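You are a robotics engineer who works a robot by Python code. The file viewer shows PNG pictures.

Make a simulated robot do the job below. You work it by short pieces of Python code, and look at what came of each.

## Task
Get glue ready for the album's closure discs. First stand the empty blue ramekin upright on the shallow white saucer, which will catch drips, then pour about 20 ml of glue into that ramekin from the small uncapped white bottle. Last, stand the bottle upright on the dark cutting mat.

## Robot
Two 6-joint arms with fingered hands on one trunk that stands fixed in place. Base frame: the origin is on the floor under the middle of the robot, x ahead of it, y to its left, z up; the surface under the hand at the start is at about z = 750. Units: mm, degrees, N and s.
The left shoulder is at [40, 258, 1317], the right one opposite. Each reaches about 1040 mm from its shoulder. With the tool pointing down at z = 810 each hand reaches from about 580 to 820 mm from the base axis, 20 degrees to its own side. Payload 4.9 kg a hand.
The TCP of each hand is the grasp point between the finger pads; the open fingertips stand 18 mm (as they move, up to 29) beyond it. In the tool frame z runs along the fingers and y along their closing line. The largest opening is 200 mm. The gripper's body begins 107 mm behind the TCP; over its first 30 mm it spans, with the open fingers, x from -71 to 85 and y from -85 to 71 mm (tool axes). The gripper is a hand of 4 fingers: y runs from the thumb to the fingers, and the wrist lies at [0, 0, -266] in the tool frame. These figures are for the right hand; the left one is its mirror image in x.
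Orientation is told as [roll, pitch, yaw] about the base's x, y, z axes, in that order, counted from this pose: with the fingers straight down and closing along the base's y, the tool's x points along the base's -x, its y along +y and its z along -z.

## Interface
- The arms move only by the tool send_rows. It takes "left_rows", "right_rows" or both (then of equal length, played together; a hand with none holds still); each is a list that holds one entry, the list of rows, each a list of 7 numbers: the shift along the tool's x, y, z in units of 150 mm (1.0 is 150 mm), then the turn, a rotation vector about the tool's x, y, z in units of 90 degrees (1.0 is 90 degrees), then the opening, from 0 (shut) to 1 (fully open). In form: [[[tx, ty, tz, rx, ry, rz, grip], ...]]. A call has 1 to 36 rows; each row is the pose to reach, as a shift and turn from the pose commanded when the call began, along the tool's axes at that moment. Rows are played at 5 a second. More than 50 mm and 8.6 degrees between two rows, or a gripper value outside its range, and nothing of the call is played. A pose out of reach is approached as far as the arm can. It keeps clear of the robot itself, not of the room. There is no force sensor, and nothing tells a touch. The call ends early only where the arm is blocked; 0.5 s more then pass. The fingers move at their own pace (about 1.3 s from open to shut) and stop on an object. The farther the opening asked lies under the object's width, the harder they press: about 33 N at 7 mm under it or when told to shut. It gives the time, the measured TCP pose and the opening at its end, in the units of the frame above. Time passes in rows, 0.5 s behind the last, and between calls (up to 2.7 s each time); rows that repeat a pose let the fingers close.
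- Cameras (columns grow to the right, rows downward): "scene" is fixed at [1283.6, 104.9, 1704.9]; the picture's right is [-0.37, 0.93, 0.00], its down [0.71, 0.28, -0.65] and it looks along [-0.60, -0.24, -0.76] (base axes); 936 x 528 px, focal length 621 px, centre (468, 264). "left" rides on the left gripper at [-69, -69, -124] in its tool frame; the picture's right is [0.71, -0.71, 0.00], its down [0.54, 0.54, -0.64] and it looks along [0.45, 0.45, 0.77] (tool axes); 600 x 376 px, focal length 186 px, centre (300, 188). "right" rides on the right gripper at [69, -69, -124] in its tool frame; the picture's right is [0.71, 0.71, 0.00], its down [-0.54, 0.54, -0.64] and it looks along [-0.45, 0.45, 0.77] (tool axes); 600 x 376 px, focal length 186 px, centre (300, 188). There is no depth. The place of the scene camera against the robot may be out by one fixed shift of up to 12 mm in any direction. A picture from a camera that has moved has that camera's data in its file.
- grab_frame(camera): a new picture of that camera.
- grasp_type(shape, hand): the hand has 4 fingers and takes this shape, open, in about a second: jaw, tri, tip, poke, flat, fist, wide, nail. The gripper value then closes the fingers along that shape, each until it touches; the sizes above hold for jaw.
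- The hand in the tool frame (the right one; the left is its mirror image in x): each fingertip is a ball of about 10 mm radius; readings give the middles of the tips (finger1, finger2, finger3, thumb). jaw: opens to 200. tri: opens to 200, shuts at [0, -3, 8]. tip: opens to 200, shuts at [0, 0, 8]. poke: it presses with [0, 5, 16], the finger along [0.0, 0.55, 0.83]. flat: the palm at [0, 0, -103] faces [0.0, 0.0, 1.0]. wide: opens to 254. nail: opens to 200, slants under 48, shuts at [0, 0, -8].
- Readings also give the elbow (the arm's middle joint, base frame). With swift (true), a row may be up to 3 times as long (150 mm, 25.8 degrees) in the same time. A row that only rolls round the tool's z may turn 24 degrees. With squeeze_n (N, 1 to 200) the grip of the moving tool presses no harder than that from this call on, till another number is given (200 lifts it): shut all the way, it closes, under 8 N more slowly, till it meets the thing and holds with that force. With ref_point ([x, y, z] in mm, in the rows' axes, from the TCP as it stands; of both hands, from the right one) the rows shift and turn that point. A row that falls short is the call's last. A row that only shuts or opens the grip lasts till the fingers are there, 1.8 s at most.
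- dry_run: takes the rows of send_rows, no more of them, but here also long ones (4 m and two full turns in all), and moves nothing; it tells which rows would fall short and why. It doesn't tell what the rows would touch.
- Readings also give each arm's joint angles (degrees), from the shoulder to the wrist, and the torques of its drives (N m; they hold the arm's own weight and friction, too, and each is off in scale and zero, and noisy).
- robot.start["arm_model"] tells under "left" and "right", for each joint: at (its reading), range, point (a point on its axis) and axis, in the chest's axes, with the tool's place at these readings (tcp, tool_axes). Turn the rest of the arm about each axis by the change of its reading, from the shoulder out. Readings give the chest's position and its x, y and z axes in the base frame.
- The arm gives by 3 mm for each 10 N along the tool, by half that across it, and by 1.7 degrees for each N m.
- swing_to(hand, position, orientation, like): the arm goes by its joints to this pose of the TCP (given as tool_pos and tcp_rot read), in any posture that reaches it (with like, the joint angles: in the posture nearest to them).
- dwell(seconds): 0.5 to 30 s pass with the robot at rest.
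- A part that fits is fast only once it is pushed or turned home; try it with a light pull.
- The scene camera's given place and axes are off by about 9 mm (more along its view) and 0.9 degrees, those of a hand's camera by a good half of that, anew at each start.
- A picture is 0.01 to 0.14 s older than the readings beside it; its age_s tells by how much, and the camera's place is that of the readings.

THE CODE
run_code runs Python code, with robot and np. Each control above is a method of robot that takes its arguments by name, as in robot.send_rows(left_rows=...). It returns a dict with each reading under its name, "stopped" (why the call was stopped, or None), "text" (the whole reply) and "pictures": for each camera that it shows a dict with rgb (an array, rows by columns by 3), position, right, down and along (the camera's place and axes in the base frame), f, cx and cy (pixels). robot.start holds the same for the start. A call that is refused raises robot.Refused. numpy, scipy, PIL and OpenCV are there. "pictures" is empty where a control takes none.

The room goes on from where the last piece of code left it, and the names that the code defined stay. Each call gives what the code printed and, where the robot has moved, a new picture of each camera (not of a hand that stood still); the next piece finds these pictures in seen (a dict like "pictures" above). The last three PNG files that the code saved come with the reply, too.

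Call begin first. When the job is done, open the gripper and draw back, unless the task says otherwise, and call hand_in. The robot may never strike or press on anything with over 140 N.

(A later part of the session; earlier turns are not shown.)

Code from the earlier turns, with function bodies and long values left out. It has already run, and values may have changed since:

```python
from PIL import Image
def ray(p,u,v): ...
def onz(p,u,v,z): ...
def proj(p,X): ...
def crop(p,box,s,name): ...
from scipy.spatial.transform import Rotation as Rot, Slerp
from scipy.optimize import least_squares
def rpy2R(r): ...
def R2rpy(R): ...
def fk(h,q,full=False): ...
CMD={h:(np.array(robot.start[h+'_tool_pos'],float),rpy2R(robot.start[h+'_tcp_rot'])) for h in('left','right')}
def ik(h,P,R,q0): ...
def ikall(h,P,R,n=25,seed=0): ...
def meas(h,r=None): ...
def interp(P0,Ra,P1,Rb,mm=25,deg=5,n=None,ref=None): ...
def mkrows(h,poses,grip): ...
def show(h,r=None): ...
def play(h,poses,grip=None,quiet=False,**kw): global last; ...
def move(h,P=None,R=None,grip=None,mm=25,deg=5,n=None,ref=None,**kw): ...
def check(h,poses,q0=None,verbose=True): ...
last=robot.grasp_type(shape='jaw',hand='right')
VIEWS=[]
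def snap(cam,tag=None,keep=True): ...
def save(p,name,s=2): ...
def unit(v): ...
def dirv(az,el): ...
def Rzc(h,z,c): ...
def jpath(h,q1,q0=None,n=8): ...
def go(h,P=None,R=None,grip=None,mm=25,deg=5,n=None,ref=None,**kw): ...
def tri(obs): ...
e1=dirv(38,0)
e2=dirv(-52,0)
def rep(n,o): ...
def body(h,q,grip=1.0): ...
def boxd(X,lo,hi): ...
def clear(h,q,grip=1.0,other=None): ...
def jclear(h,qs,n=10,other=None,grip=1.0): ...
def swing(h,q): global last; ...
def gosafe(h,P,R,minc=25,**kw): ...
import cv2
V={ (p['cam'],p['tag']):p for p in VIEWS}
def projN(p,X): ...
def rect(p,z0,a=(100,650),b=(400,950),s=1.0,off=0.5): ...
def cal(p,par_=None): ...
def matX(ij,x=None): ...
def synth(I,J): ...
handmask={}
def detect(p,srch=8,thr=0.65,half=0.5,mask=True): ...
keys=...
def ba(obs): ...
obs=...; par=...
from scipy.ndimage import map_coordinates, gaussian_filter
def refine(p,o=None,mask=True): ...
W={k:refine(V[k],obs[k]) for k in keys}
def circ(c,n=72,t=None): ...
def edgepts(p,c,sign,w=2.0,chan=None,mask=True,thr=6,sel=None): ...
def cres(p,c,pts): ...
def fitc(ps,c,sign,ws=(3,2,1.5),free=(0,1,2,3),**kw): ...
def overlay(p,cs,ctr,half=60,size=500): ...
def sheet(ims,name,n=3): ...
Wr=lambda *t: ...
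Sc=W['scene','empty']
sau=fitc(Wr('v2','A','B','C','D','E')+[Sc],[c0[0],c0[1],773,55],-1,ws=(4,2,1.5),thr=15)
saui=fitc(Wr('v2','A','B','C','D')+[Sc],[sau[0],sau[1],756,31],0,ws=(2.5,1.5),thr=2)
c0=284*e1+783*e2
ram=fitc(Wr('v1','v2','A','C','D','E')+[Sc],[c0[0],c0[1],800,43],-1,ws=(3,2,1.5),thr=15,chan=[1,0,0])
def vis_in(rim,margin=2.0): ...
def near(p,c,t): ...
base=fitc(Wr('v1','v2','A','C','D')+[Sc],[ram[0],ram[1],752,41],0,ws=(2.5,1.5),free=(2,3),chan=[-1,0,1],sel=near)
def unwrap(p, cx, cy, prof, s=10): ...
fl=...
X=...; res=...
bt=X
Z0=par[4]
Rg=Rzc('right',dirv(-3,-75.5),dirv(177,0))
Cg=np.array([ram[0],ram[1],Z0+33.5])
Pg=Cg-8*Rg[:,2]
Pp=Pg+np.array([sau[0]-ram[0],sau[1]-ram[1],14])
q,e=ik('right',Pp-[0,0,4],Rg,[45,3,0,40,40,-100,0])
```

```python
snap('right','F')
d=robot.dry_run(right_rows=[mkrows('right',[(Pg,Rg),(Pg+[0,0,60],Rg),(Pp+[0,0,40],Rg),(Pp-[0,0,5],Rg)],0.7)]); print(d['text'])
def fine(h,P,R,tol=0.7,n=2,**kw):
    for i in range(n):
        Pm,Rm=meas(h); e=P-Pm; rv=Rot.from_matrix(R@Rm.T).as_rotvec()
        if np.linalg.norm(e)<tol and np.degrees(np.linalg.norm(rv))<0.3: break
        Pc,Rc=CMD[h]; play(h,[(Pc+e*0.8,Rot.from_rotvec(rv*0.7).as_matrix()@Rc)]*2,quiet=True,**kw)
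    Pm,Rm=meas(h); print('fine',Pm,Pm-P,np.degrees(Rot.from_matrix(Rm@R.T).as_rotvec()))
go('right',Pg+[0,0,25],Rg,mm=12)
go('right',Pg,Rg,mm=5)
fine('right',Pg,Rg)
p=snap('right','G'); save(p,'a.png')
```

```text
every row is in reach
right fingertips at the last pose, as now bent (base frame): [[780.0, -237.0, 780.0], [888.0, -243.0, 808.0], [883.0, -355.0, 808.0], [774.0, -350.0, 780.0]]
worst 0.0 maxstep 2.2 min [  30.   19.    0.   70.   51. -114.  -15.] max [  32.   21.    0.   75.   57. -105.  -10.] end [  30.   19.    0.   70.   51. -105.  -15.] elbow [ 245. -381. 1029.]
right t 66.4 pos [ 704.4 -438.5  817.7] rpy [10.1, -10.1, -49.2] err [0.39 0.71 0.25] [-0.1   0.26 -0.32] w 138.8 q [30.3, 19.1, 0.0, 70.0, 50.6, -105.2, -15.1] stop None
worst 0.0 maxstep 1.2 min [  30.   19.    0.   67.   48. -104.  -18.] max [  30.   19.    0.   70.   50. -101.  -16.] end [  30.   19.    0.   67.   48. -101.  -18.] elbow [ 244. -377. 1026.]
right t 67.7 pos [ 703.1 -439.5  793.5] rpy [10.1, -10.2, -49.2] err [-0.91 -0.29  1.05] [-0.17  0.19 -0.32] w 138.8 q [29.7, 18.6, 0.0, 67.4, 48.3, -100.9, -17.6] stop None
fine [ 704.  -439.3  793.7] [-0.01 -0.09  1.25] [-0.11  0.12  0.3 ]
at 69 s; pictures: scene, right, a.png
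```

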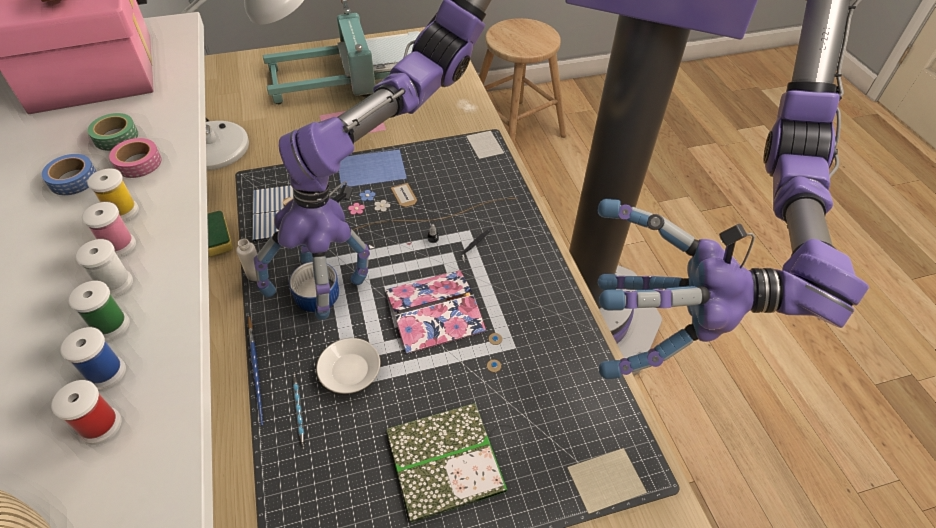

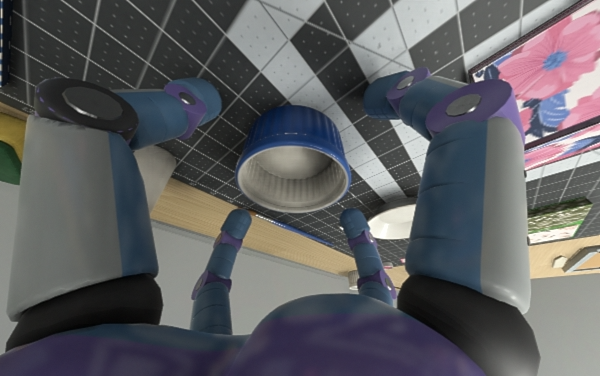

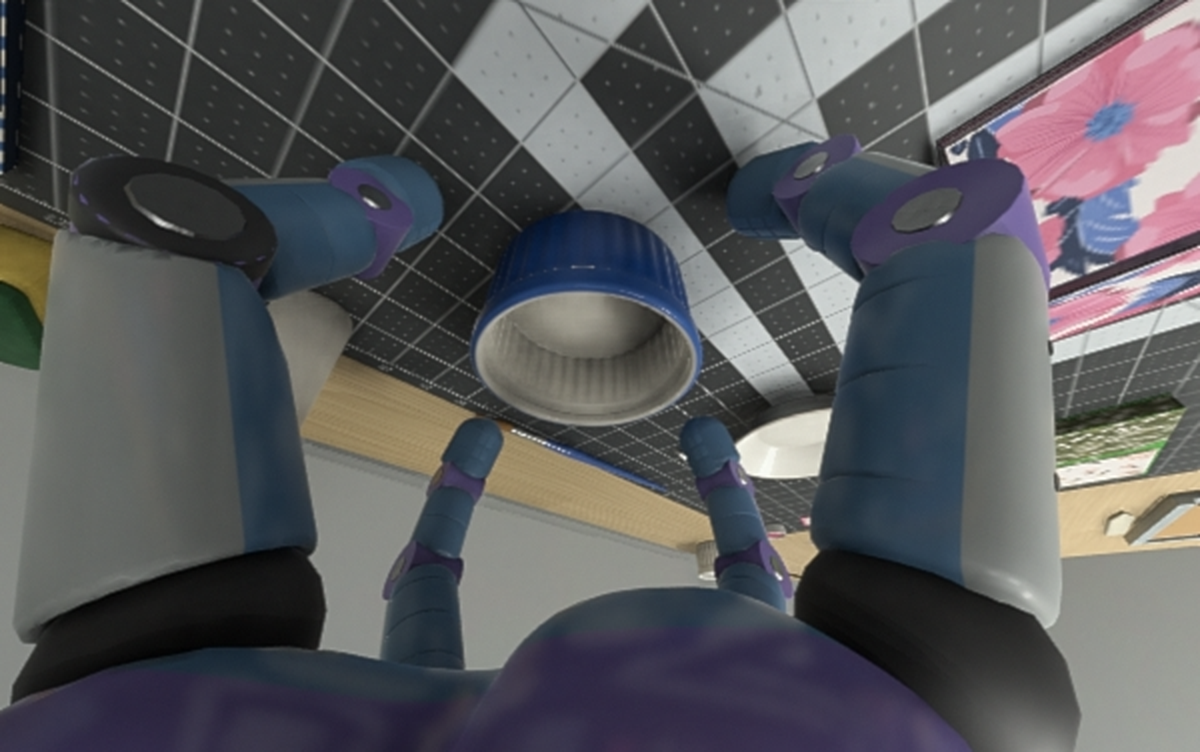

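```python
go('right',CMD['right'][0]-[0,0,2.0],n=2)
def tips(h):
    P,R=meas(h); return P+np.array(last[h+'_fingertips'])@R.T
hold=lambda h,n:[CMD[h]]*n
play('right',hold('right',3),[0.62,0.56,0.52]); print(tips('right'))
play('right',hold('right',5),[0.48,0.45,0.42,0.38,0.35],squeeze_n=12); print(tips('right'),last['right_fingertips'])
p=snap('right','H'); save(p,'a.png'); crop(snap('scene',keep=False),(250,230,400,340),6,'b.png')
```

```text
worst 0.0 maxstep 0.5 min [  30.   19.    0.   67.   48. -100.  -18.] max [  30.   19.    0.   67.   48. -100.  -18.] end [  30.   19.    0.   67.   48. -100.  -18.] elbow [ 245. -377. 1027.]
right t 69.5 pos [ 704.  -439.2  790.7] rpy [10.2, -10.2, -48.6] err [-0.57  0.43  0.17] [-0.18 -0.01  0.28] w 138.8 q [29.8, 18.5, 0.0, 66.9, 48.1, -100.3, -18.6] stop None
right t 72.2 pos [ 704.  -439.2  790.9] rpy [10.2, -10.2, -48.6] err [-0.57  0.43  0.37] [-0.18 -0.01  0.28] w 103.3 q [29.8, 18.5, 0.0, 66.9, 48.1, -100.4, -18.5] stop None
[[ 665.78 -394.46  772.84]
 [ 748.54 -398.61  793.58]
 [ 746.15 -484.22  793.86]
 [ 662.12 -479.95  772.69]]
right t 74.0 pos [ 703.9 -439.4  790.8] rpy [10.0, -10.1, -48.6] err [-0.67  0.23  0.27] [-0.24  0.2   0.24] w 86.7 q [29.8, 18.5, 0.0, 66.8, 48.1, -100.5, -18.5] stop None
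[[ 673.17 -402.23  775.16]
 [ 742.72 -404.58  791.6 ]
 [ 738.49 -477.22  792.77]
 [ 667.77 -475.04  773.15]] [[50.2, 0.3, 7.1], [0.3, 51.5, 8.2], [-50.8, -0.3, 7.1], [0.3, -53.0, 8.8]]
at 74 s; pictures: scene, right, a.png, b.png
```

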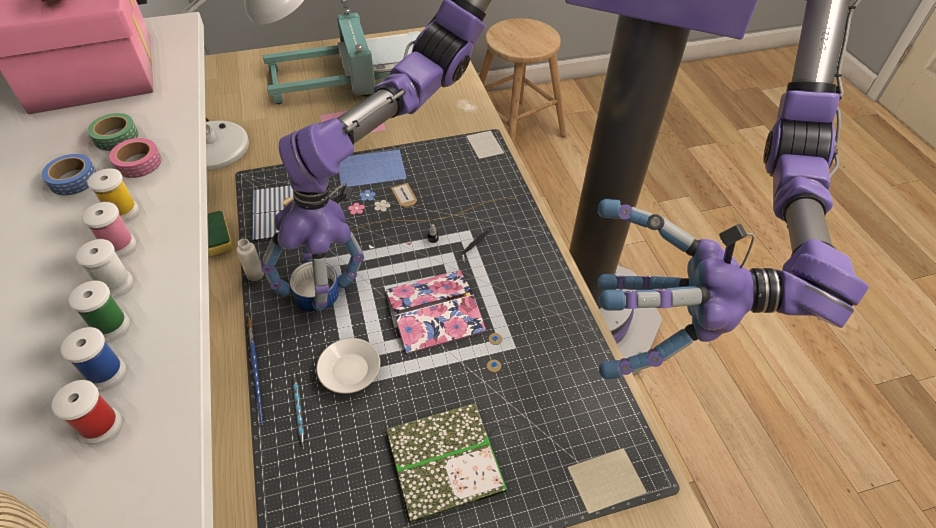

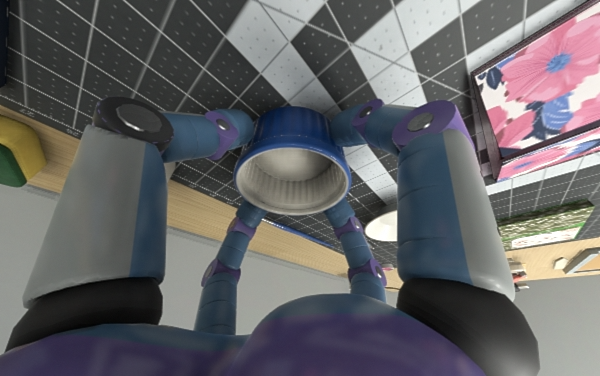

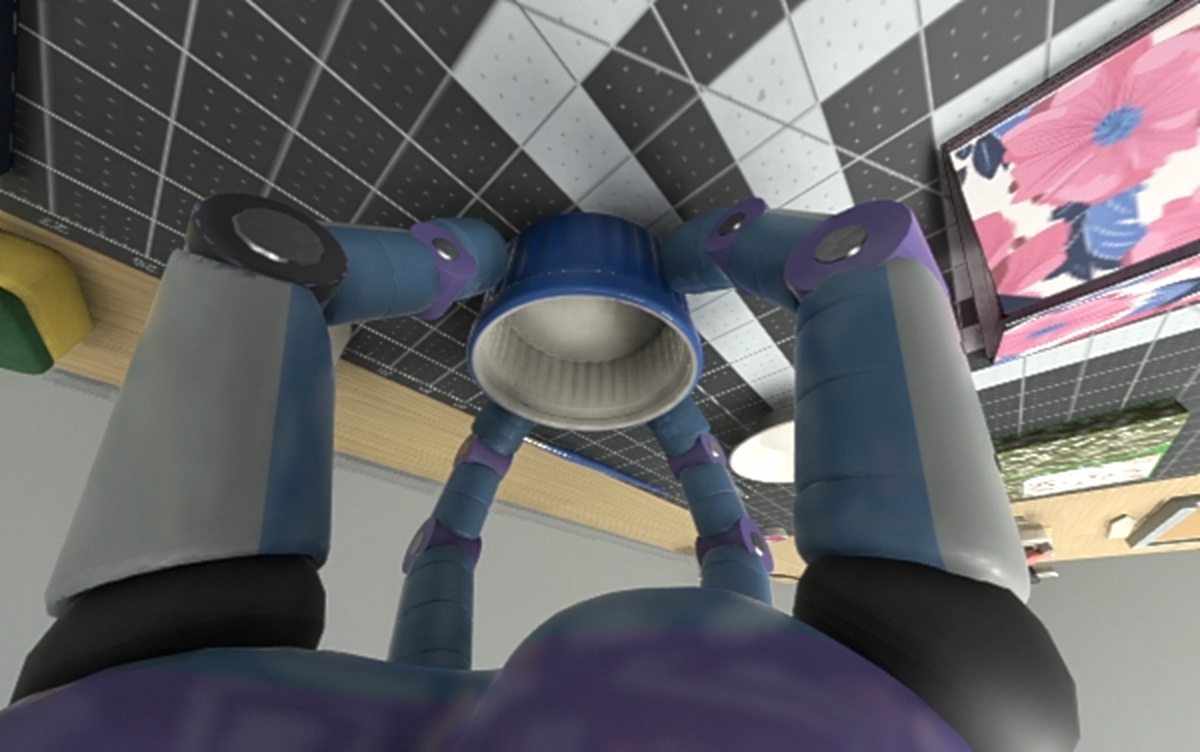

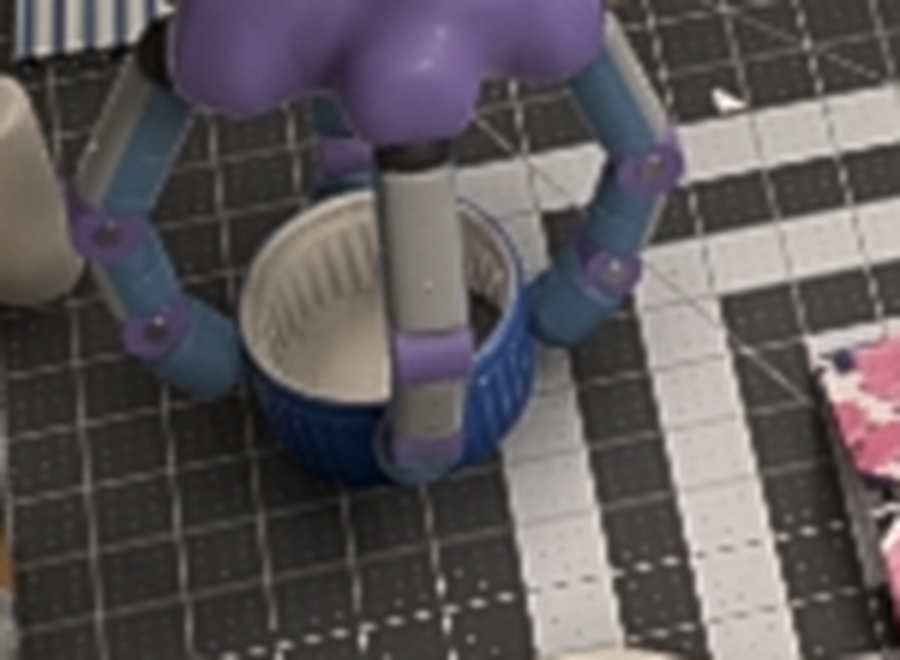

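```python
V={ (p['cam'],p['tag']):p for p in VIEWS}
pH=V['right','H']
def ramfit(p,c0):
    q=cal(p); c=fitc([q],c0,-1,ws=(3,2,1.5),free=(0,1,2),thr=15,chan=[1,0,0],mask=False)
    P,R=p['tool']; print('  in tool',R.T@(c[:3]-P),' rel',c[:3]-P); return c
ramfit(V['right','G'],ram); cH=ramfit(pH,ram)
Pgm,Rgm=meas('right')
go('right',CMD['right'][0]+[0,0,12],mm=3)
go('right',CMD['right'][0]+[0,0,40],mm=8)
p=snap('right','I'); print(last['right_fingertips'])
cI=ramfit(p,np.r_[cH[:3]+meas('right')[0]-Pgm,ram[3]])
a=Image.fromarray(np.hstack([pH['rgb'][80:240,210:380],p['rgb'][80:240,210:380]]).astype(np.uint8)); a.resize((a.width*4,a.height*4),Image.LANCZOS).save('a.png')
```

```text
[ 707.47 -439.91  797.84   43.21] n [71] mad 0.2
  in tool [-3.44  2.8  -3.14]  rel [ 3.47 -0.61  4.14]
[ 706.85 -439.31  797.62   43.21] n [71] mad 0.2
  in tool [-3.05  3.35 -5.9 ]  rel [2.95 0.09 6.82]
worst 0.0 maxstep 0.5 min [  30.   19.    0.   67.   49. -102.  -18.] max [  30.   19.    0.   68.   49. -101.  -17.] end [  30.   19.    0.   68.   49. -102.  -17.] elbow [ 245. -379. 1028.]
right t 75.3 pos [ 703.8 -439.4  803.1] rpy [10.2, -10.1, -48.7] err [-0.77  0.23  0.57] [-0.11  0.05  0.18] w 86.6 q [29.9, 18.8, 0.0, 68.3, 49.3, -102.4, -17.3] stop None
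worst 0.0 maxstep 1.4 min [  30.   19.    0.   69.   50. -109.  -16.] max [  31.   20.    0.   72.   53. -104.  -13.] end [  31.   20.    0.   72.   53. -109.  -13.] elbow [ 249. -385. 1033.]
right t 76.7 pos [ 705.5 -441.1  841.4] rpy [10.2, -10.1, -48.7] err [ 0.93 -1.47 -1.13] [-0.11  0.05  0.18] w 86.4 q [30.9, 19.9, 0.0, 72.3, 53.4, -109.2, -13.2] stop None
[[50.9, 0.1, 7.7], [1.1, 49.6, 7.4], [-50.3, 0.5, 7.0], [0.3, -53.0, 8.8]]
[ 707.45 -441.48  849.37   43.21] n [32] mad 0.48
  in tool [-2.94  2.53 -7.24]  rel [ 1.95 -0.38  7.97]
at 77 s; pictures: scene, right, a.png
```

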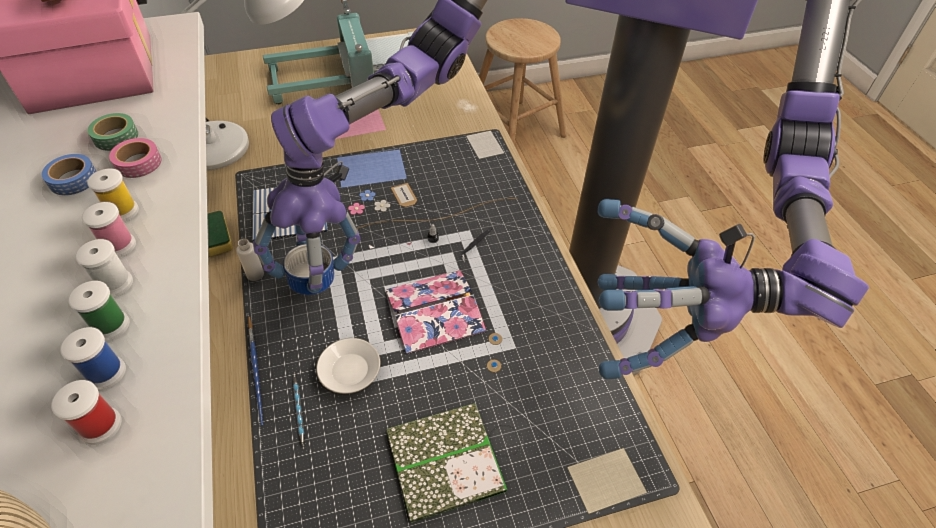

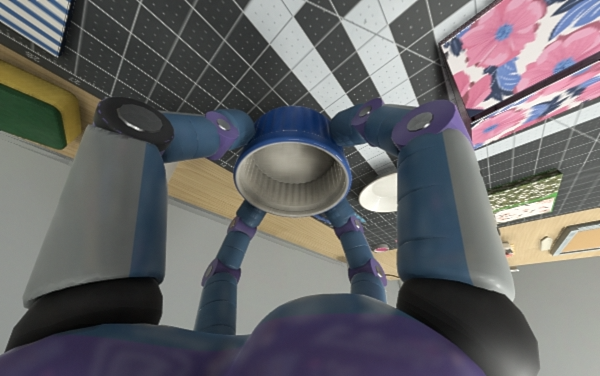

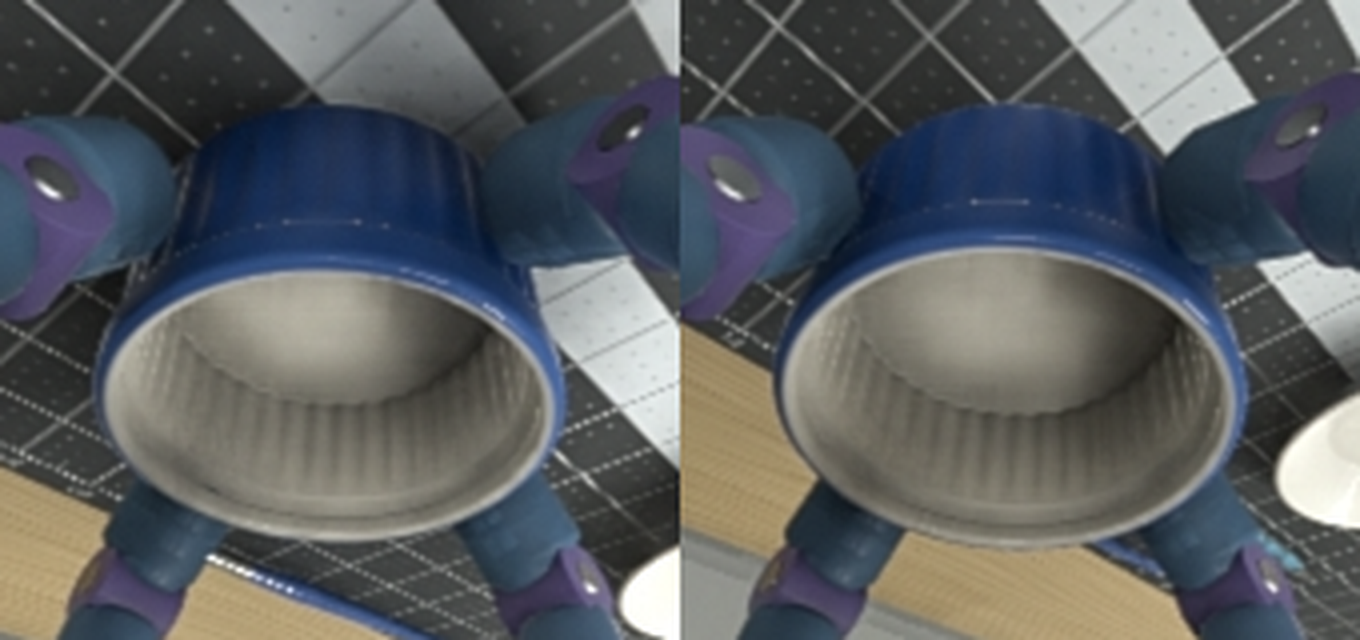

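```python
def frameR(x): return Rot.from_rotvec(np.radians([x[3],x[4],0])).as_matrix()
def localcam(p,x):
    # camera expressed in the object's frame (origin at x[:3], tilt x[3:5])
    R=frameR(x); q=dict(p)
    q.update(position=R.T@(p['position']-x[:3]),right=R.T@p['right'],down=R.T@p['down'],along=R.T@p['along']); return q
RIM=np.array([0,0,0,ram[3]]); FLO=np.array([0,0,fl[2]-ram[2],fl[3]]); BAS=np.array([0,0,base[2]-ram[2],base[3]])
def fitram(ps,x,ws=(5,3,2,1.5),floor=True,mask=False,verbose=True):
    x=np.array(x,float)
    for w in ws:
        E=[]
        for p in ps:
            q=localcam(p,x)
            E.append((p,RIM,edgepts(q,RIM,-1,w if p['cam']!='scene' else min(w,2),chan=[1,0,0],mask=mask,thr=12)))
            if floor: E.append((p,FLO,edgepts(q,FLO,0,min(w,2.5),mask=mask,thr=3,sel=vis_in(RIM,5))))
            E.append((p,BAS,edgepts(q,BAS,0,min(w,2.5),mask=mask,chan=[-1,0,1],thr=8,sel=near)))
        E=[e for e in E if len(e[2])]
        s=least_squares(lambda y:np.concatenate([cres(localcam(p,y),c,e) for p,c,e in E]),x,loss='cauchy',f_scale=.3); x=s.x
    if verbose: print('ram',x,'axis',frameR(x)[:,2].round(3),[len(e[2]) for e in E],np.median(np.abs(s.fun)).round(2))
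    return x
def ovram(ps,x,name,extra=()):
    sheet([overlay(localcam(p,x),[RIM,FLO,BAS,*extra],[0,0,-20],62) for p in ps],name,n=min(3,len(ps)))
xH=fitram([cal(pH)],[*cH[:3],0,0])
sI=snap('scene','I')
xI=fitram([cal(p),cal(sI)],[*cI[:3],0,-5])
last=robot.dwell(seconds=3)
p2=snap('right','I2'); s2=snap('scene','I2')
xI2=fitram([cal(p2),cal(s2)],xI)
ovram([cal(p2),cal(s2)],xI2,'a.png'); print(last['right_fingertips'],tips('right'))
```

```text
ram [ 706.92 -439.38  797.58    0.47   -0.18] axis [-0.   -0.01  1.  ] [71, 25, 2] 0.12
ram [ 703.77 -440.75  849.15   -1.     -4.65] axis [-0.08  0.02  1.  ] [48, 29, 18, 59, 13, 29] 0.3
ram [ 703.94 -440.86  849.48   -1.04   -4.57] axis [-0.08  0.02  1.  ] [47, 26, 18, 57, 12, 29] 0.28
[[50.9, 0.1, 7.7], [-0.1, 50.4, 6.7], [-50.3, 0.5, 7.0], [0.3, -53.0, 8.8]] [[ 674.5  -403.48  825.23]
 [ 743.55 -407.35  843.91]
 [ 740.37 -478.06  843.73]
 [ 669.48 -476.65  823.78]]
at 80 s; pictures: scene, a.png
```

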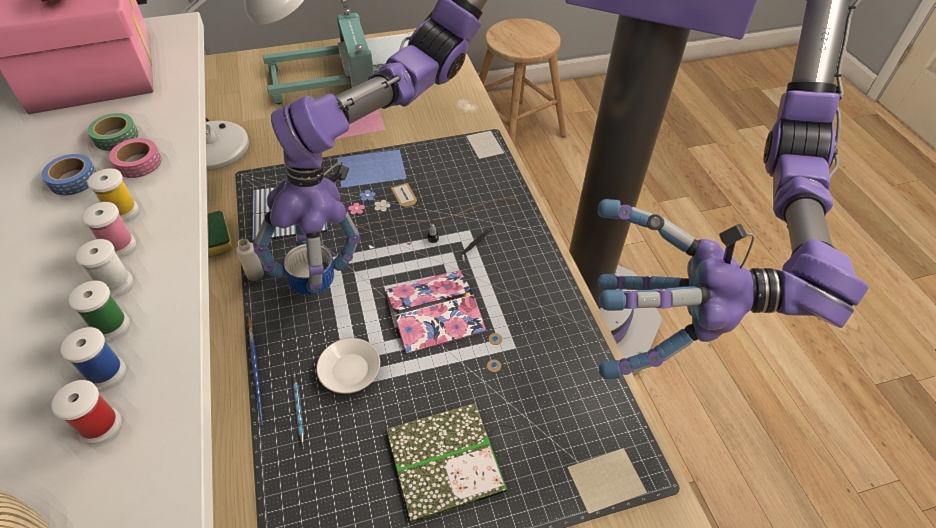

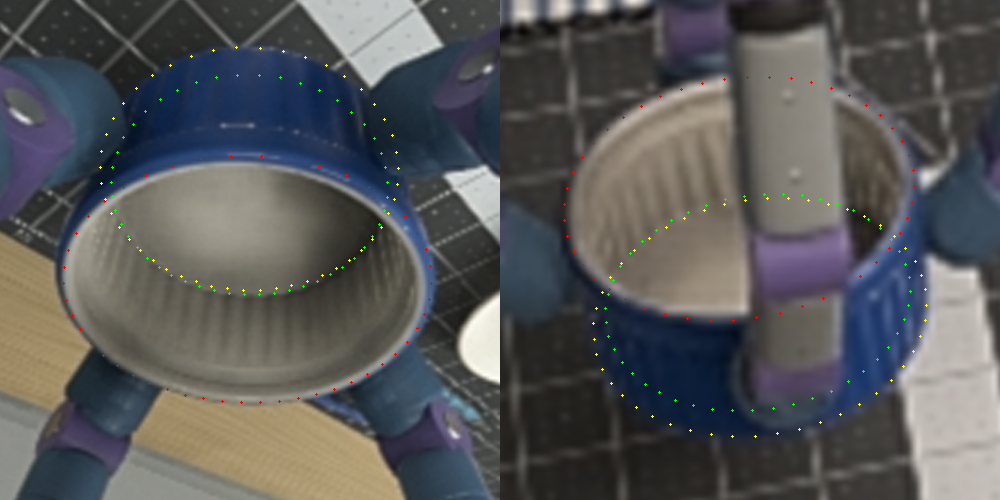

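```python
for t in (-6,-8,-10):
    x=fitram([cal(p2),cal(s2)],[704,-441,848,0,t],ws=(3,2,1.5,1.5))
xI2=fitram([cal(p2),cal(s2)],[704,-441,848,0,-8],ws=(3,2,1.5,1.5))
xI=fitram([cal(p),cal(sI)],xI2,ws=(2,1.5,1.5))
ovram([cal(p2),cal(s2)],xI2,'a.png')
print(np.abs(p['rgb'][100:220,230:355].astype(float)-p2['rgb'][100:220,230:355]).mean())
```

```text
ram [ 703.92 -440.85  849.42   -1.08   -4.65] axis [-0.08  0.02  1.  ] [46, 27, 18, 57, 13, 29] 0.28
ram [ 703.9  -440.85  849.44   -1.11   -4.64] axis [-0.08  0.02  1.  ] [46, 28, 18, 58, 13, 29] 0.3
ram [ 703.87 -440.84  849.3    -1.19   -4.81] axis [-0.08  0.02  1.  ] [47, 28, 18, 58, 13, 29] 0.3
ram [ 703.9  -440.85  849.44   -1.11   -4.64] axis [-0.08  0.02  1.  ] [46, 28, 18, 58, 13, 29] 0.3
ram [ 703.77 -440.75  849.06   -1.08   -4.68] axis [-0.08  0.02  1.  ] [47, 28, 18, 59, 13, 29] 0.29
3.679977777777778
at 80 s; pictures: a.png
```

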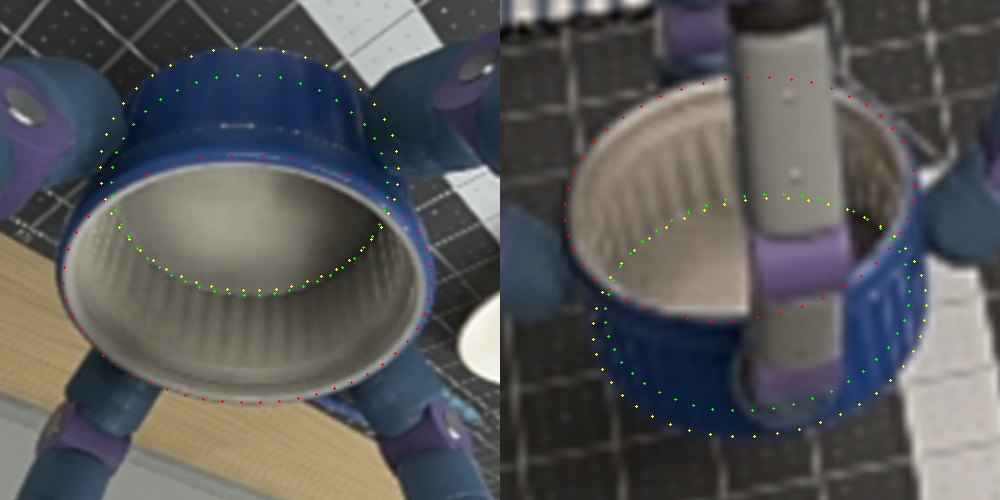

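```python
Pm,Rm=meas('right')
oc=Rm.T@(xI2[:3]-Pm); oa=Rm.T@frameR(xI2)[:,2]
print(oc,oa)
HR=ram[2]-Z0
def place_pose(phi,dz=0,oc_=None,oa_=None,zb=766.3):
    oc_=oc if oc_ is None else oc_; oa_=oa if oa_ is None else oa_
    Rt=Rot.from_rotvec([0,-np.radians(phi),0]).as_matrix(); ax=Rt[:,2]
    Cn=np.array([sau[0]-40.5,sau[1],zb+dz]); ctr=Cn+Rt@[40.5,0,HR]
    a0=Rg@oa_; v=np.cross(a0,ax); R=Rot.from_rotvec(unit(v)*np.arcsin(np.linalg.norm(v))).as_matrix()@Rg
    return ctr-R@oc_,R
for phi in (0,1,2,2.5,3,3.5,4):
    P,R=place_pose(phi,-2); q,e=ik('right',P,R,[55,3,0,30,25,-80,-20]); Wp=P-266*R[:,2]
    d=robot.dry_run(right_rows=[mkrows('right',[(P+[0,0,30],R),(P,R)],0.35)])
    print(phi,P,np.degrees(np.arccos(-R[2,2])).round(1),q,round(e,2),np.linalg.norm(Wp-[40,-258.1,1317]).round(1),d['text'][:150].split('\n')[0])
```

```text
[-0.09  0.31 -8.02] [-0.11  0.13 -0.99]
0 [ 832.49 -295.98  803.5 ] 9.7 [ 66.     2.85   0.     9.75  23.16 -75.27 -23.99] 10.69 789.9 right hand would fall short: row 1, 2 (row 1: the arm is stretched; short by 10.0 mm and 0.0 degrees; no clear posture reaches the last pose from here
1 [ 831.8  -295.98  804.22] 10.7 [ 65.98   2.87   0.     9.75  23.1  -74.86 -24.2 ] 7.49 785.0 right hand would fall short: row 2 (row 2: the arm is stretched; short by 32.0 mm and 0.0 degrees; no clear posture reaches the last pose from here; i
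2 [ 831.1  -295.98  804.92] 11.7 [ 65.96   2.89   0.     9.75  23.04 -74.46 -24.41] 4.28 780.1 right hand would fall short: row 2 (row 2: the arm is stretched; short by 19.0 mm and 0.0 degrees; no clear posture reaches the last pose from here; i
2.5 [ 830.74 -295.98  805.27] 12.2 [ 65.94   2.91   0.     9.75  23.02 -74.25 -24.52] 2.68 777.6 right hand would fall short: row 2 (row 2: the arm is stretched; short by 11.0 mm and 0.0 degrees; no clear posture reaches the last pose from here; i
3 [ 830.38 -295.98  805.62] 12.7 [ 65.93   2.92   0.     9.75  22.99 -74.05 -24.62] 1.08 775.2 right hand would fall short: row 2 (row 2: the arm is stretched; short by 5.0 mm and 0.0 degrees; another posture of the arm reaches the last pose)
3.5 [ 830.02 -295.98  805.96] 13.2 [ 63.22   2.94   0.    14.94  24.06 -76.78 -23.58] 0.0 772.8 every row is in reach
4 [ 829.66 -295.98  806.3 ] 13.7 [ 60.43   2.98   0.    20.18  25.06 -79.22 -22.6 ] 0.0 770.4 every row is in reach
at 80 s; pictures: scene
```

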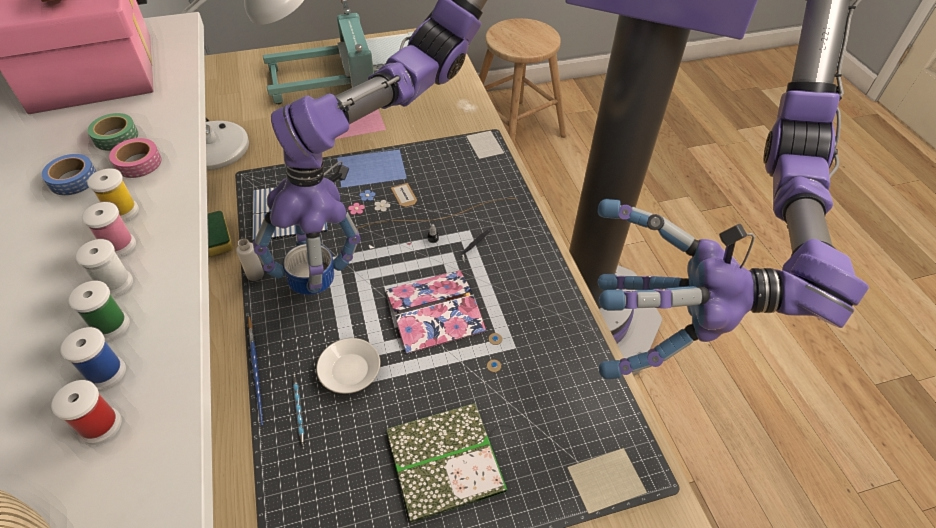

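```python
P,R=place_pose(4.2,0)
go('right',P+[0,0,38],R,mm=12)
go('right',P+[0,0,14],R,mm=5)
p=snap('right','J'); s=snap('scene','J')
Pm,Rm=meas('right'); a=Rm@oa
x0=np.r_[Pm+Rm@oc,-np.degrees(a[1]),np.degrees(a[0])]; print('pred',x0)
xJ=fitram([cal(p),cal(s)],x0,ws=(2,1.5,1.5))
print('near contact',xJ[:3]+frameR(xJ)@[-40.5,0,-HR],'want',sau[0]-40.5,sau[1])
ovram([cal(p),cal(s)],xJ,'a.png'); print(tips('right'))
```

```text
worst 0.0 maxstep 4.6 min [  32.    3.    0.   33.   30. -109.  -18.] max [ 56.  19.   0.  71.  52. -91. -13.] end [ 56.   3.   0.  33.  30. -91. -18.] elbow [ 369. -278. 1138.]
right t 83.3 pos [ 831.3 -294.2  846.3] rpy [10.7, -9.1, -48.8] err [ 1.79  1.78 -0.14] [-0.04 -0.15  0.1 ] w 86.0 q [56.4, 3.0, 0.0, 33.5, 29.5, -90.7, -17.9] stop None
worst 0.0 maxstep 1.4 min [ 57.   3.   0.  28.  27. -90. -20.] max [ 58.   3.   0.  32.  29. -85. -18.] end [ 58.   3.   0.  28.  27. -85. -20.] elbow [ 373. -278. 1146.]
right t 84.6 pos [ 829.3 -295.   820.5] rpy [10.7, -9.2, -48.8] err [-0.21  0.98 -1.94] [-0.12 -0.22  0.1 ] w 86.0 q [57.8, 3.0, 0.0, 27.4, 27.1, -84.5, -20.6] stop None
pred [ 827.63 -294.89  828.35   -0.11   -4.41]
ram [ 829.01 -296.69  828.67    0.16   -4.72] axis [-0.08 -0.    1.  ] [52, 31, 16, 57, 14, 22] 0.29
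near contact [ 792.52 -296.55  778.34] want 790.9345969480612 -295.88041214396094
[[ 797.14 -257.61  804.76]
 [ 867.22 -261.14  822.32]
 [ 862.89 -332.94  822.27]
 [ 793.1  -330.23  802.2 ]]
at 85 s; pictures: scene, right, a.png
```

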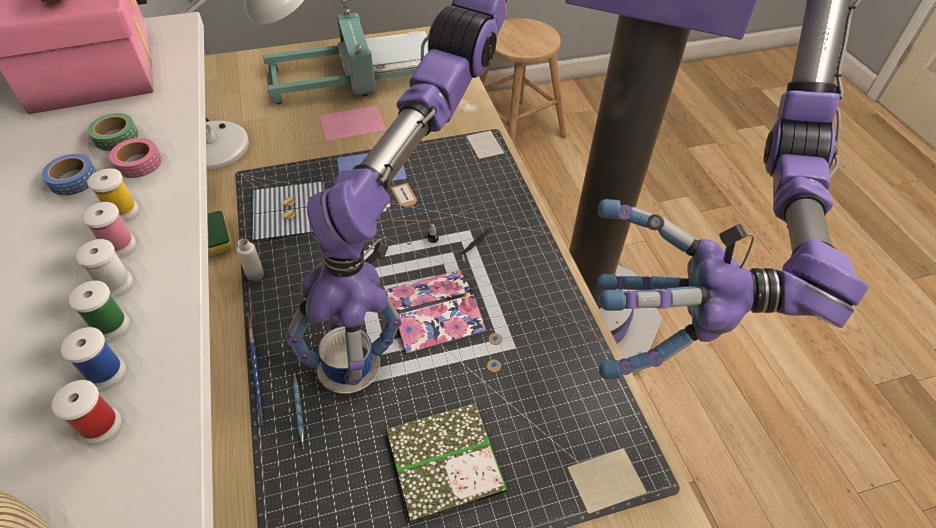

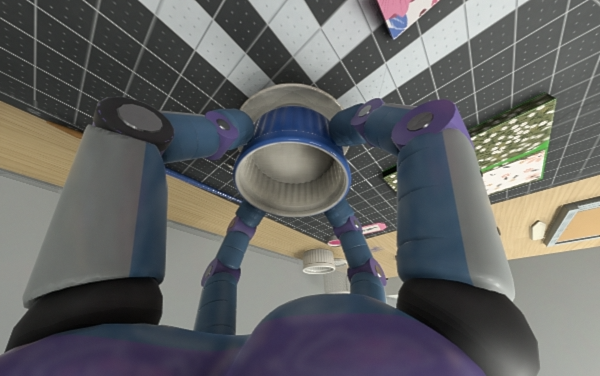

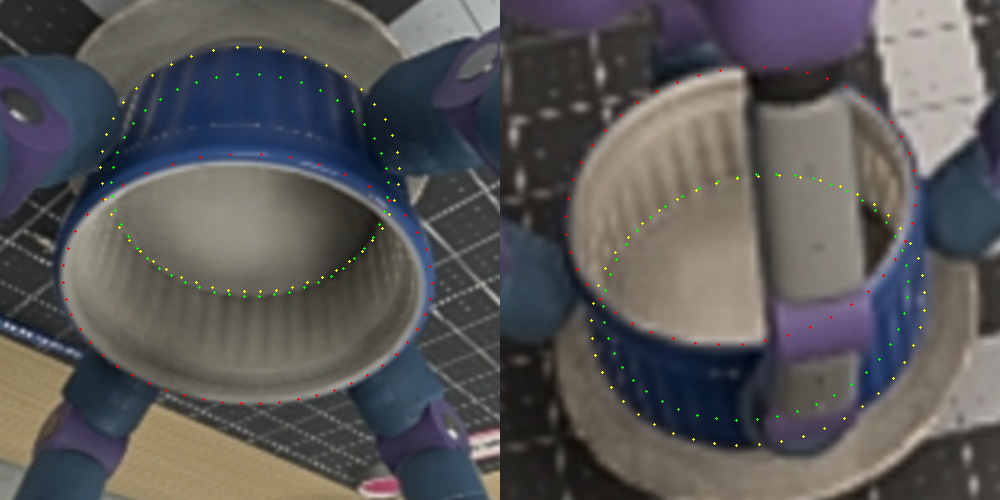

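```python
def state(tag,x0):
    p=snap('right',tag); s=snap('scene',tag)
    x=fitram([refine(p),cal(s)],x0,ws=(2.5,1.5,1.5)); nc=x[:3]+frameR(x)@[-40.5,0,-HR]
    print('   near contact',nc,'tcp',meas('right')[0],'torq',last['right_joint torques']); return x,nc,p,s
x=fitram([refine(p),cal(s)],xJ,ws=(2,1.5,1.5)); nc=x[:3]+frameR(x)@[-40.5,0,-HR]; print(nc)
d=np.array([sau[0]-40.5-nc[0],sau[1]-nc[1],-7])
go('right',CMD['right'][0]+d,mm=2); x[:3]+=d
x,nc,p,s=state('K',x)
for i in range(2):
    d=np.array([0.5*(sau[0]-40.5-nc[0]),0.5*(sau[1]-nc[1]),-2.0])
    go('right',CMD['right'][0]+d,n=3,quiet=True); x[:3]+=d
    x,nc,p,s=state('K%d'%i,x)
ovram([cal(p),cal(s)],x,'a.png'); print(tips('right'))
```

```text
ram [ 829.28 -296.04  828.9     0.73   -4.52] axis [-0.08 -0.01  1.  ] [54, 30, 16, 56, 17, 22] 0.23
[ 792.62 -295.43  778.71]
worst 0.0 maxstep 0.3 min [ 58.   3.   0.  27.  27. -85. -21.] max [ 58.   3.   0.  27.  27. -84. -20.] end [ 58.   3.   0.  27.  27. -84. -21.] elbow [ 372. -278. 1145.]
right t 85.7 pos [ 828.5 -296.4  815.1] rpy [10.7, -9.1, -48.8] err [ 0.68  0.03 -0.34] [-0.04 -0.15  0.1 ] w 86.0 q [57.3, 3.1, 0.0, 27.2, 26.9, -83.7, -20.9] stop None
ram [ 827.29 -297.1   822.12    1.     -4.06] axis [-0.07 -0.02  1.  ] [60, 29, 16, 58, 12, 23] 0.21
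   near contact [ 790.23 -296.26  772.23] tcp [ 828.5 -296.4  815.1] torq [31.7, 3.28, -1.29, 11.51, -0.18, 0.44, 0.06]
ram [ 827.18 -296.42  821.06    1.04   -3.94] axis [-0.07 -0.02  1.  ] [65, 29, 16, 57, 13, 23] 0.23
   near contact [ 790.01 -295.54  771.24] tcp [ 827.4 -295.6  814. ] torq [31.09, 2.56, -2.0, 11.91, -0.23, 0.56, 0.13]
ram [ 828.12 -296.41  818.47    0.96   -4.13] axis [-0.07 -0.02  1.  ] [61, 30, 7, 58, 15, 23] 0.2
   near contact [ 791.12 -295.6   768.52] tcp [ 828.4 -296.   811.2] torq [31.66, 3.71, -1.49, 11.07, -0.22, 0.43, 0.0]
[[ 796.81 -258.76  795.49]
 [ 866.33 -262.14  813.02]
 [ 861.99 -333.94  812.88]
 [ 792.18 -331.2   792.9 ]]
at 88 s; pictures: scene, right, a.png
```

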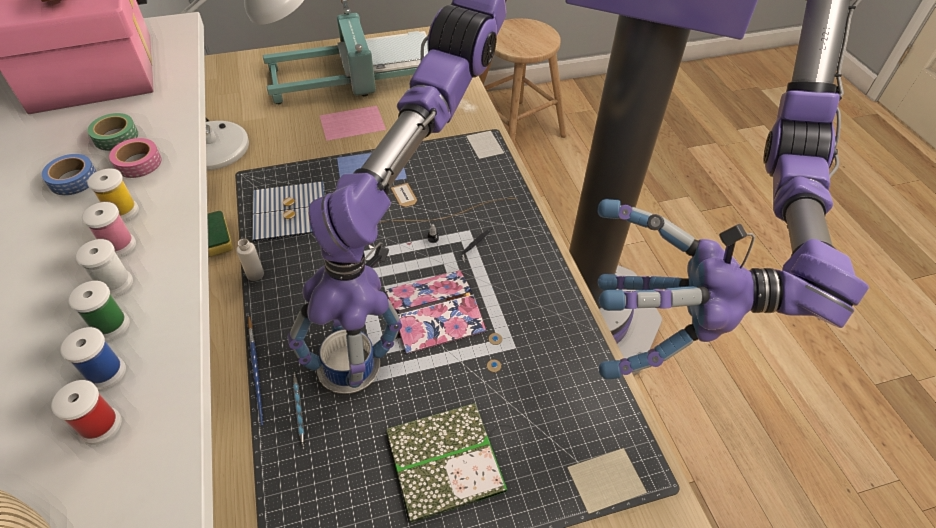

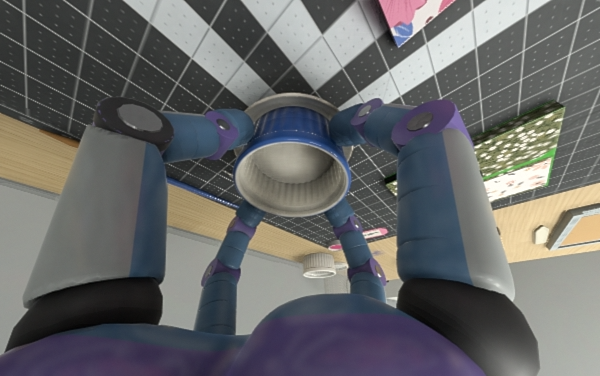

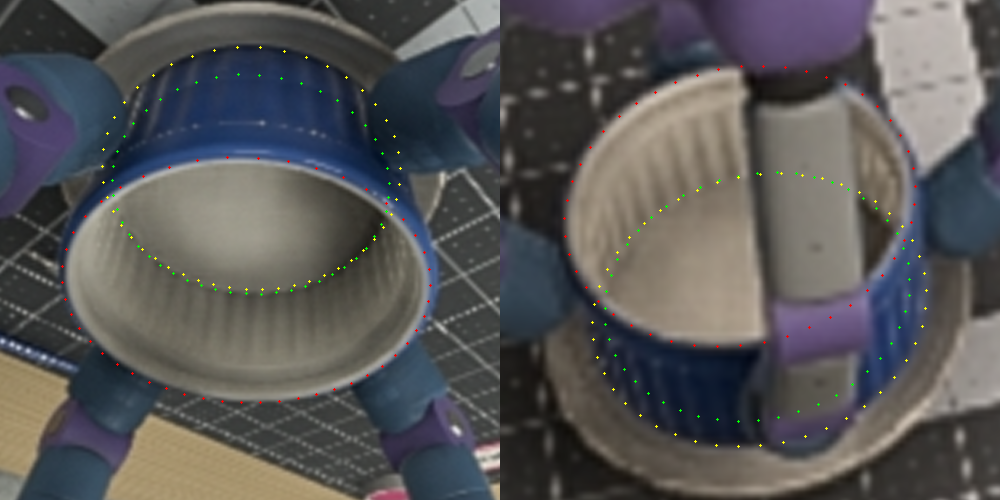

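```python
def shift(a,b,box):
    x0,y0,x1,y1=box
    A=a['rgb'][y0:y1,x0:x1,0].astype(np.float32); B=b['rgb'][y0:y1,x0:x1,0].astype(np.float32)
    M=np.eye(2,3,dtype=np.float32)
    try: cv2.findTransformECC(A,B,M,cv2.MOTION_TRANSLATION,(3,60,1e-5),None,3)
    except Exception as ex: return None
    return M[:,2]
pref=p
for i in range(3):
    d=np.array([0,0,-1.5])
    go('right',CMD['right'][0]+d,n=3,quiet=True); x[:3]+=d
    x,nc,p,s=state('M%d'%i,x)
    sh=shift(pref,p,(255,130,335,160)); print('   shift near',sh)
    if sh is not None and abs(sh[1])>0.8: break
ovram([cal(p),cal(s)],x,'a.png'); print(tips('right'))
```

```text
ram [ 828.78 -296.29  817.23    0.76   -4.07] axis [-0.07 -0.01  1.  ] [56, 29, 5, 58, 15, 22] 0.2
   near contact [ 791.73 -295.65  767.33] tcp [ 829.6 -296.4  809.3] torq [31.41, 2.73, -2.23, 11.61, -0.23, 0.38, 0.15]
   shift near [-0.03  0.58]
ram [ 828.8  -297.53  816.89    1.01   -3.83] axis [-0.07 -0.02  1.  ] [58, 29, 3, 59, 9, 23] 0.21
   near contact [ 791.54 -296.68  767.14] tcp [ 829.  -296.2  808.6] torq [31.11, 3.65, -2.45, 11.04, -0.18, 0.29, 0.01]
   shift near [-0.01  0.84]
[[ 796.68 -259.11  794.57]
 [ 866.92 -262.34  810.42]
 [ 862.59 -334.14  810.37]
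 [ 792.43 -332.29  792.17]]
at 89 s; pictures: scene, a.png
```

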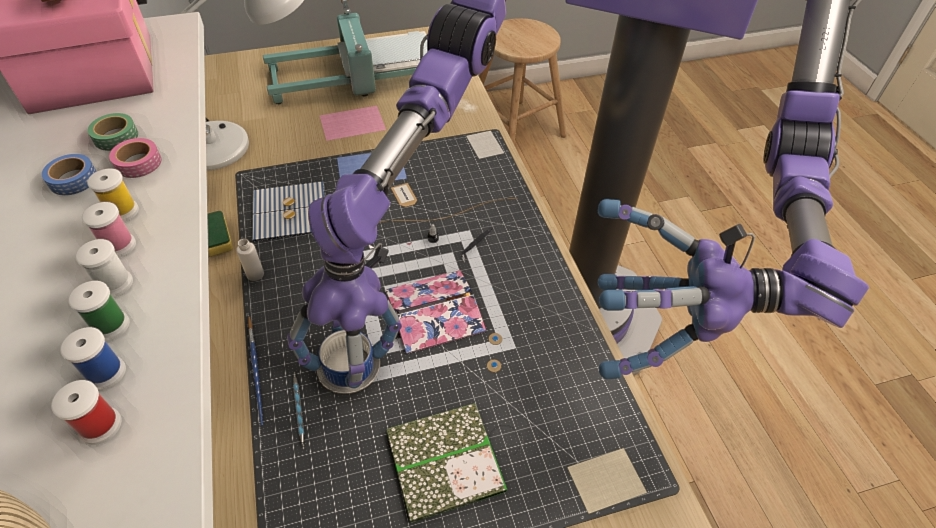

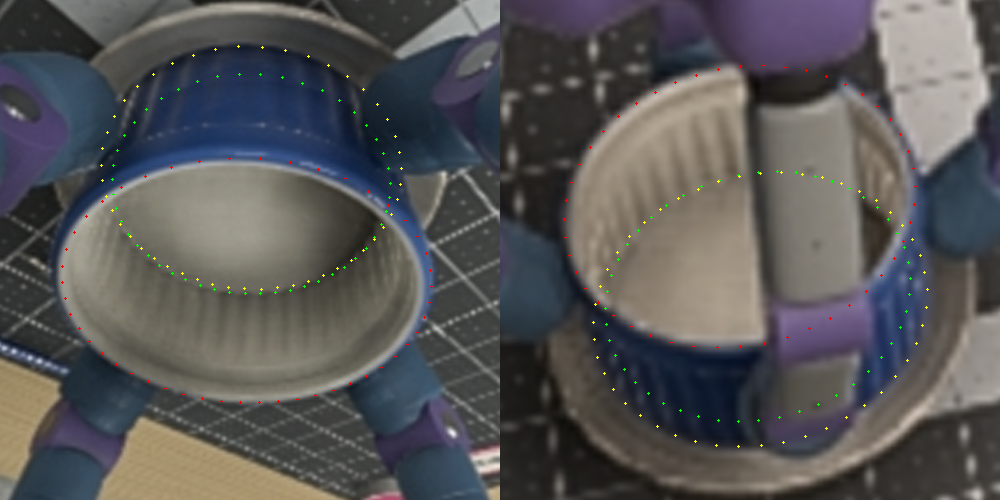

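```python
go('right',CMD['right'][0]+[-0.5,0.3,-1.0],n=3,quiet=True)
for f_ in (5,2):
    play('right',hold('right',4),0.35,squeeze_n=f_,quiet=True)
    x,nc,p,s=state('N%d'%f_,x)
play('right',hold('right',4),[0.45,0.47,0.5,0.54],quiet=True)
play('right',hold('right',3),[0.6,0.66,0.7],quiet=True,squeeze_n=200)
x0=np.array([sau[0],sau[1],814.5,0,-1])
x,nc,p,s=state('O',x0)
ovram([cal(p),cal(s)],x,'a.png'); print(tips('right'))
```

```text
ram [ 829.17 -297.08  815.91    1.48   -3.4 ] axis [-0.06 -0.03  1.  ] [71, 29, 1, 57, 11, 23] 0.29
   near contact [ 791.54 -295.83  766.45] tcp [ 828.9 -295.9  809.4] torq [30.0, 2.9, -1.37, 10.34, -0.18, 0.22, 0.1]
ram [ 828.9  -296.57  815.75    0.91   -3.44] axis [-0.06 -0.02  1.  ] [61, 29, 5, 59, 13, 18] 0.21
   near contact [ 791.3  -295.8   766.26] tcp [ 828.8 -296.   809.2] torq [30.21, 2.25, -2.21, 10.9, -0.23, 0.35, 0.13]
ram [ 830.74 -295.9   814.6    -0.09   -1.66] axis [-0.03  0.    1.  ] [70, 29, 6, 58, 10, 13] 0.3
   near contact [ 791.61 -295.98  766.3 ] tcp [ 828.7 -296.7  807.1] torq [30.3, 3.04, -2.41, 10.71, -0.15, 0.4, 0.17]
[[ 778.88 -236.9   785.89]
 [ 887.82 -243.57  813.49]
 [ 882.06 -354.92  811.88]
 [ 774.06 -349.15  784.42]]
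at 95 s; pictures: scene, right, a.png
```

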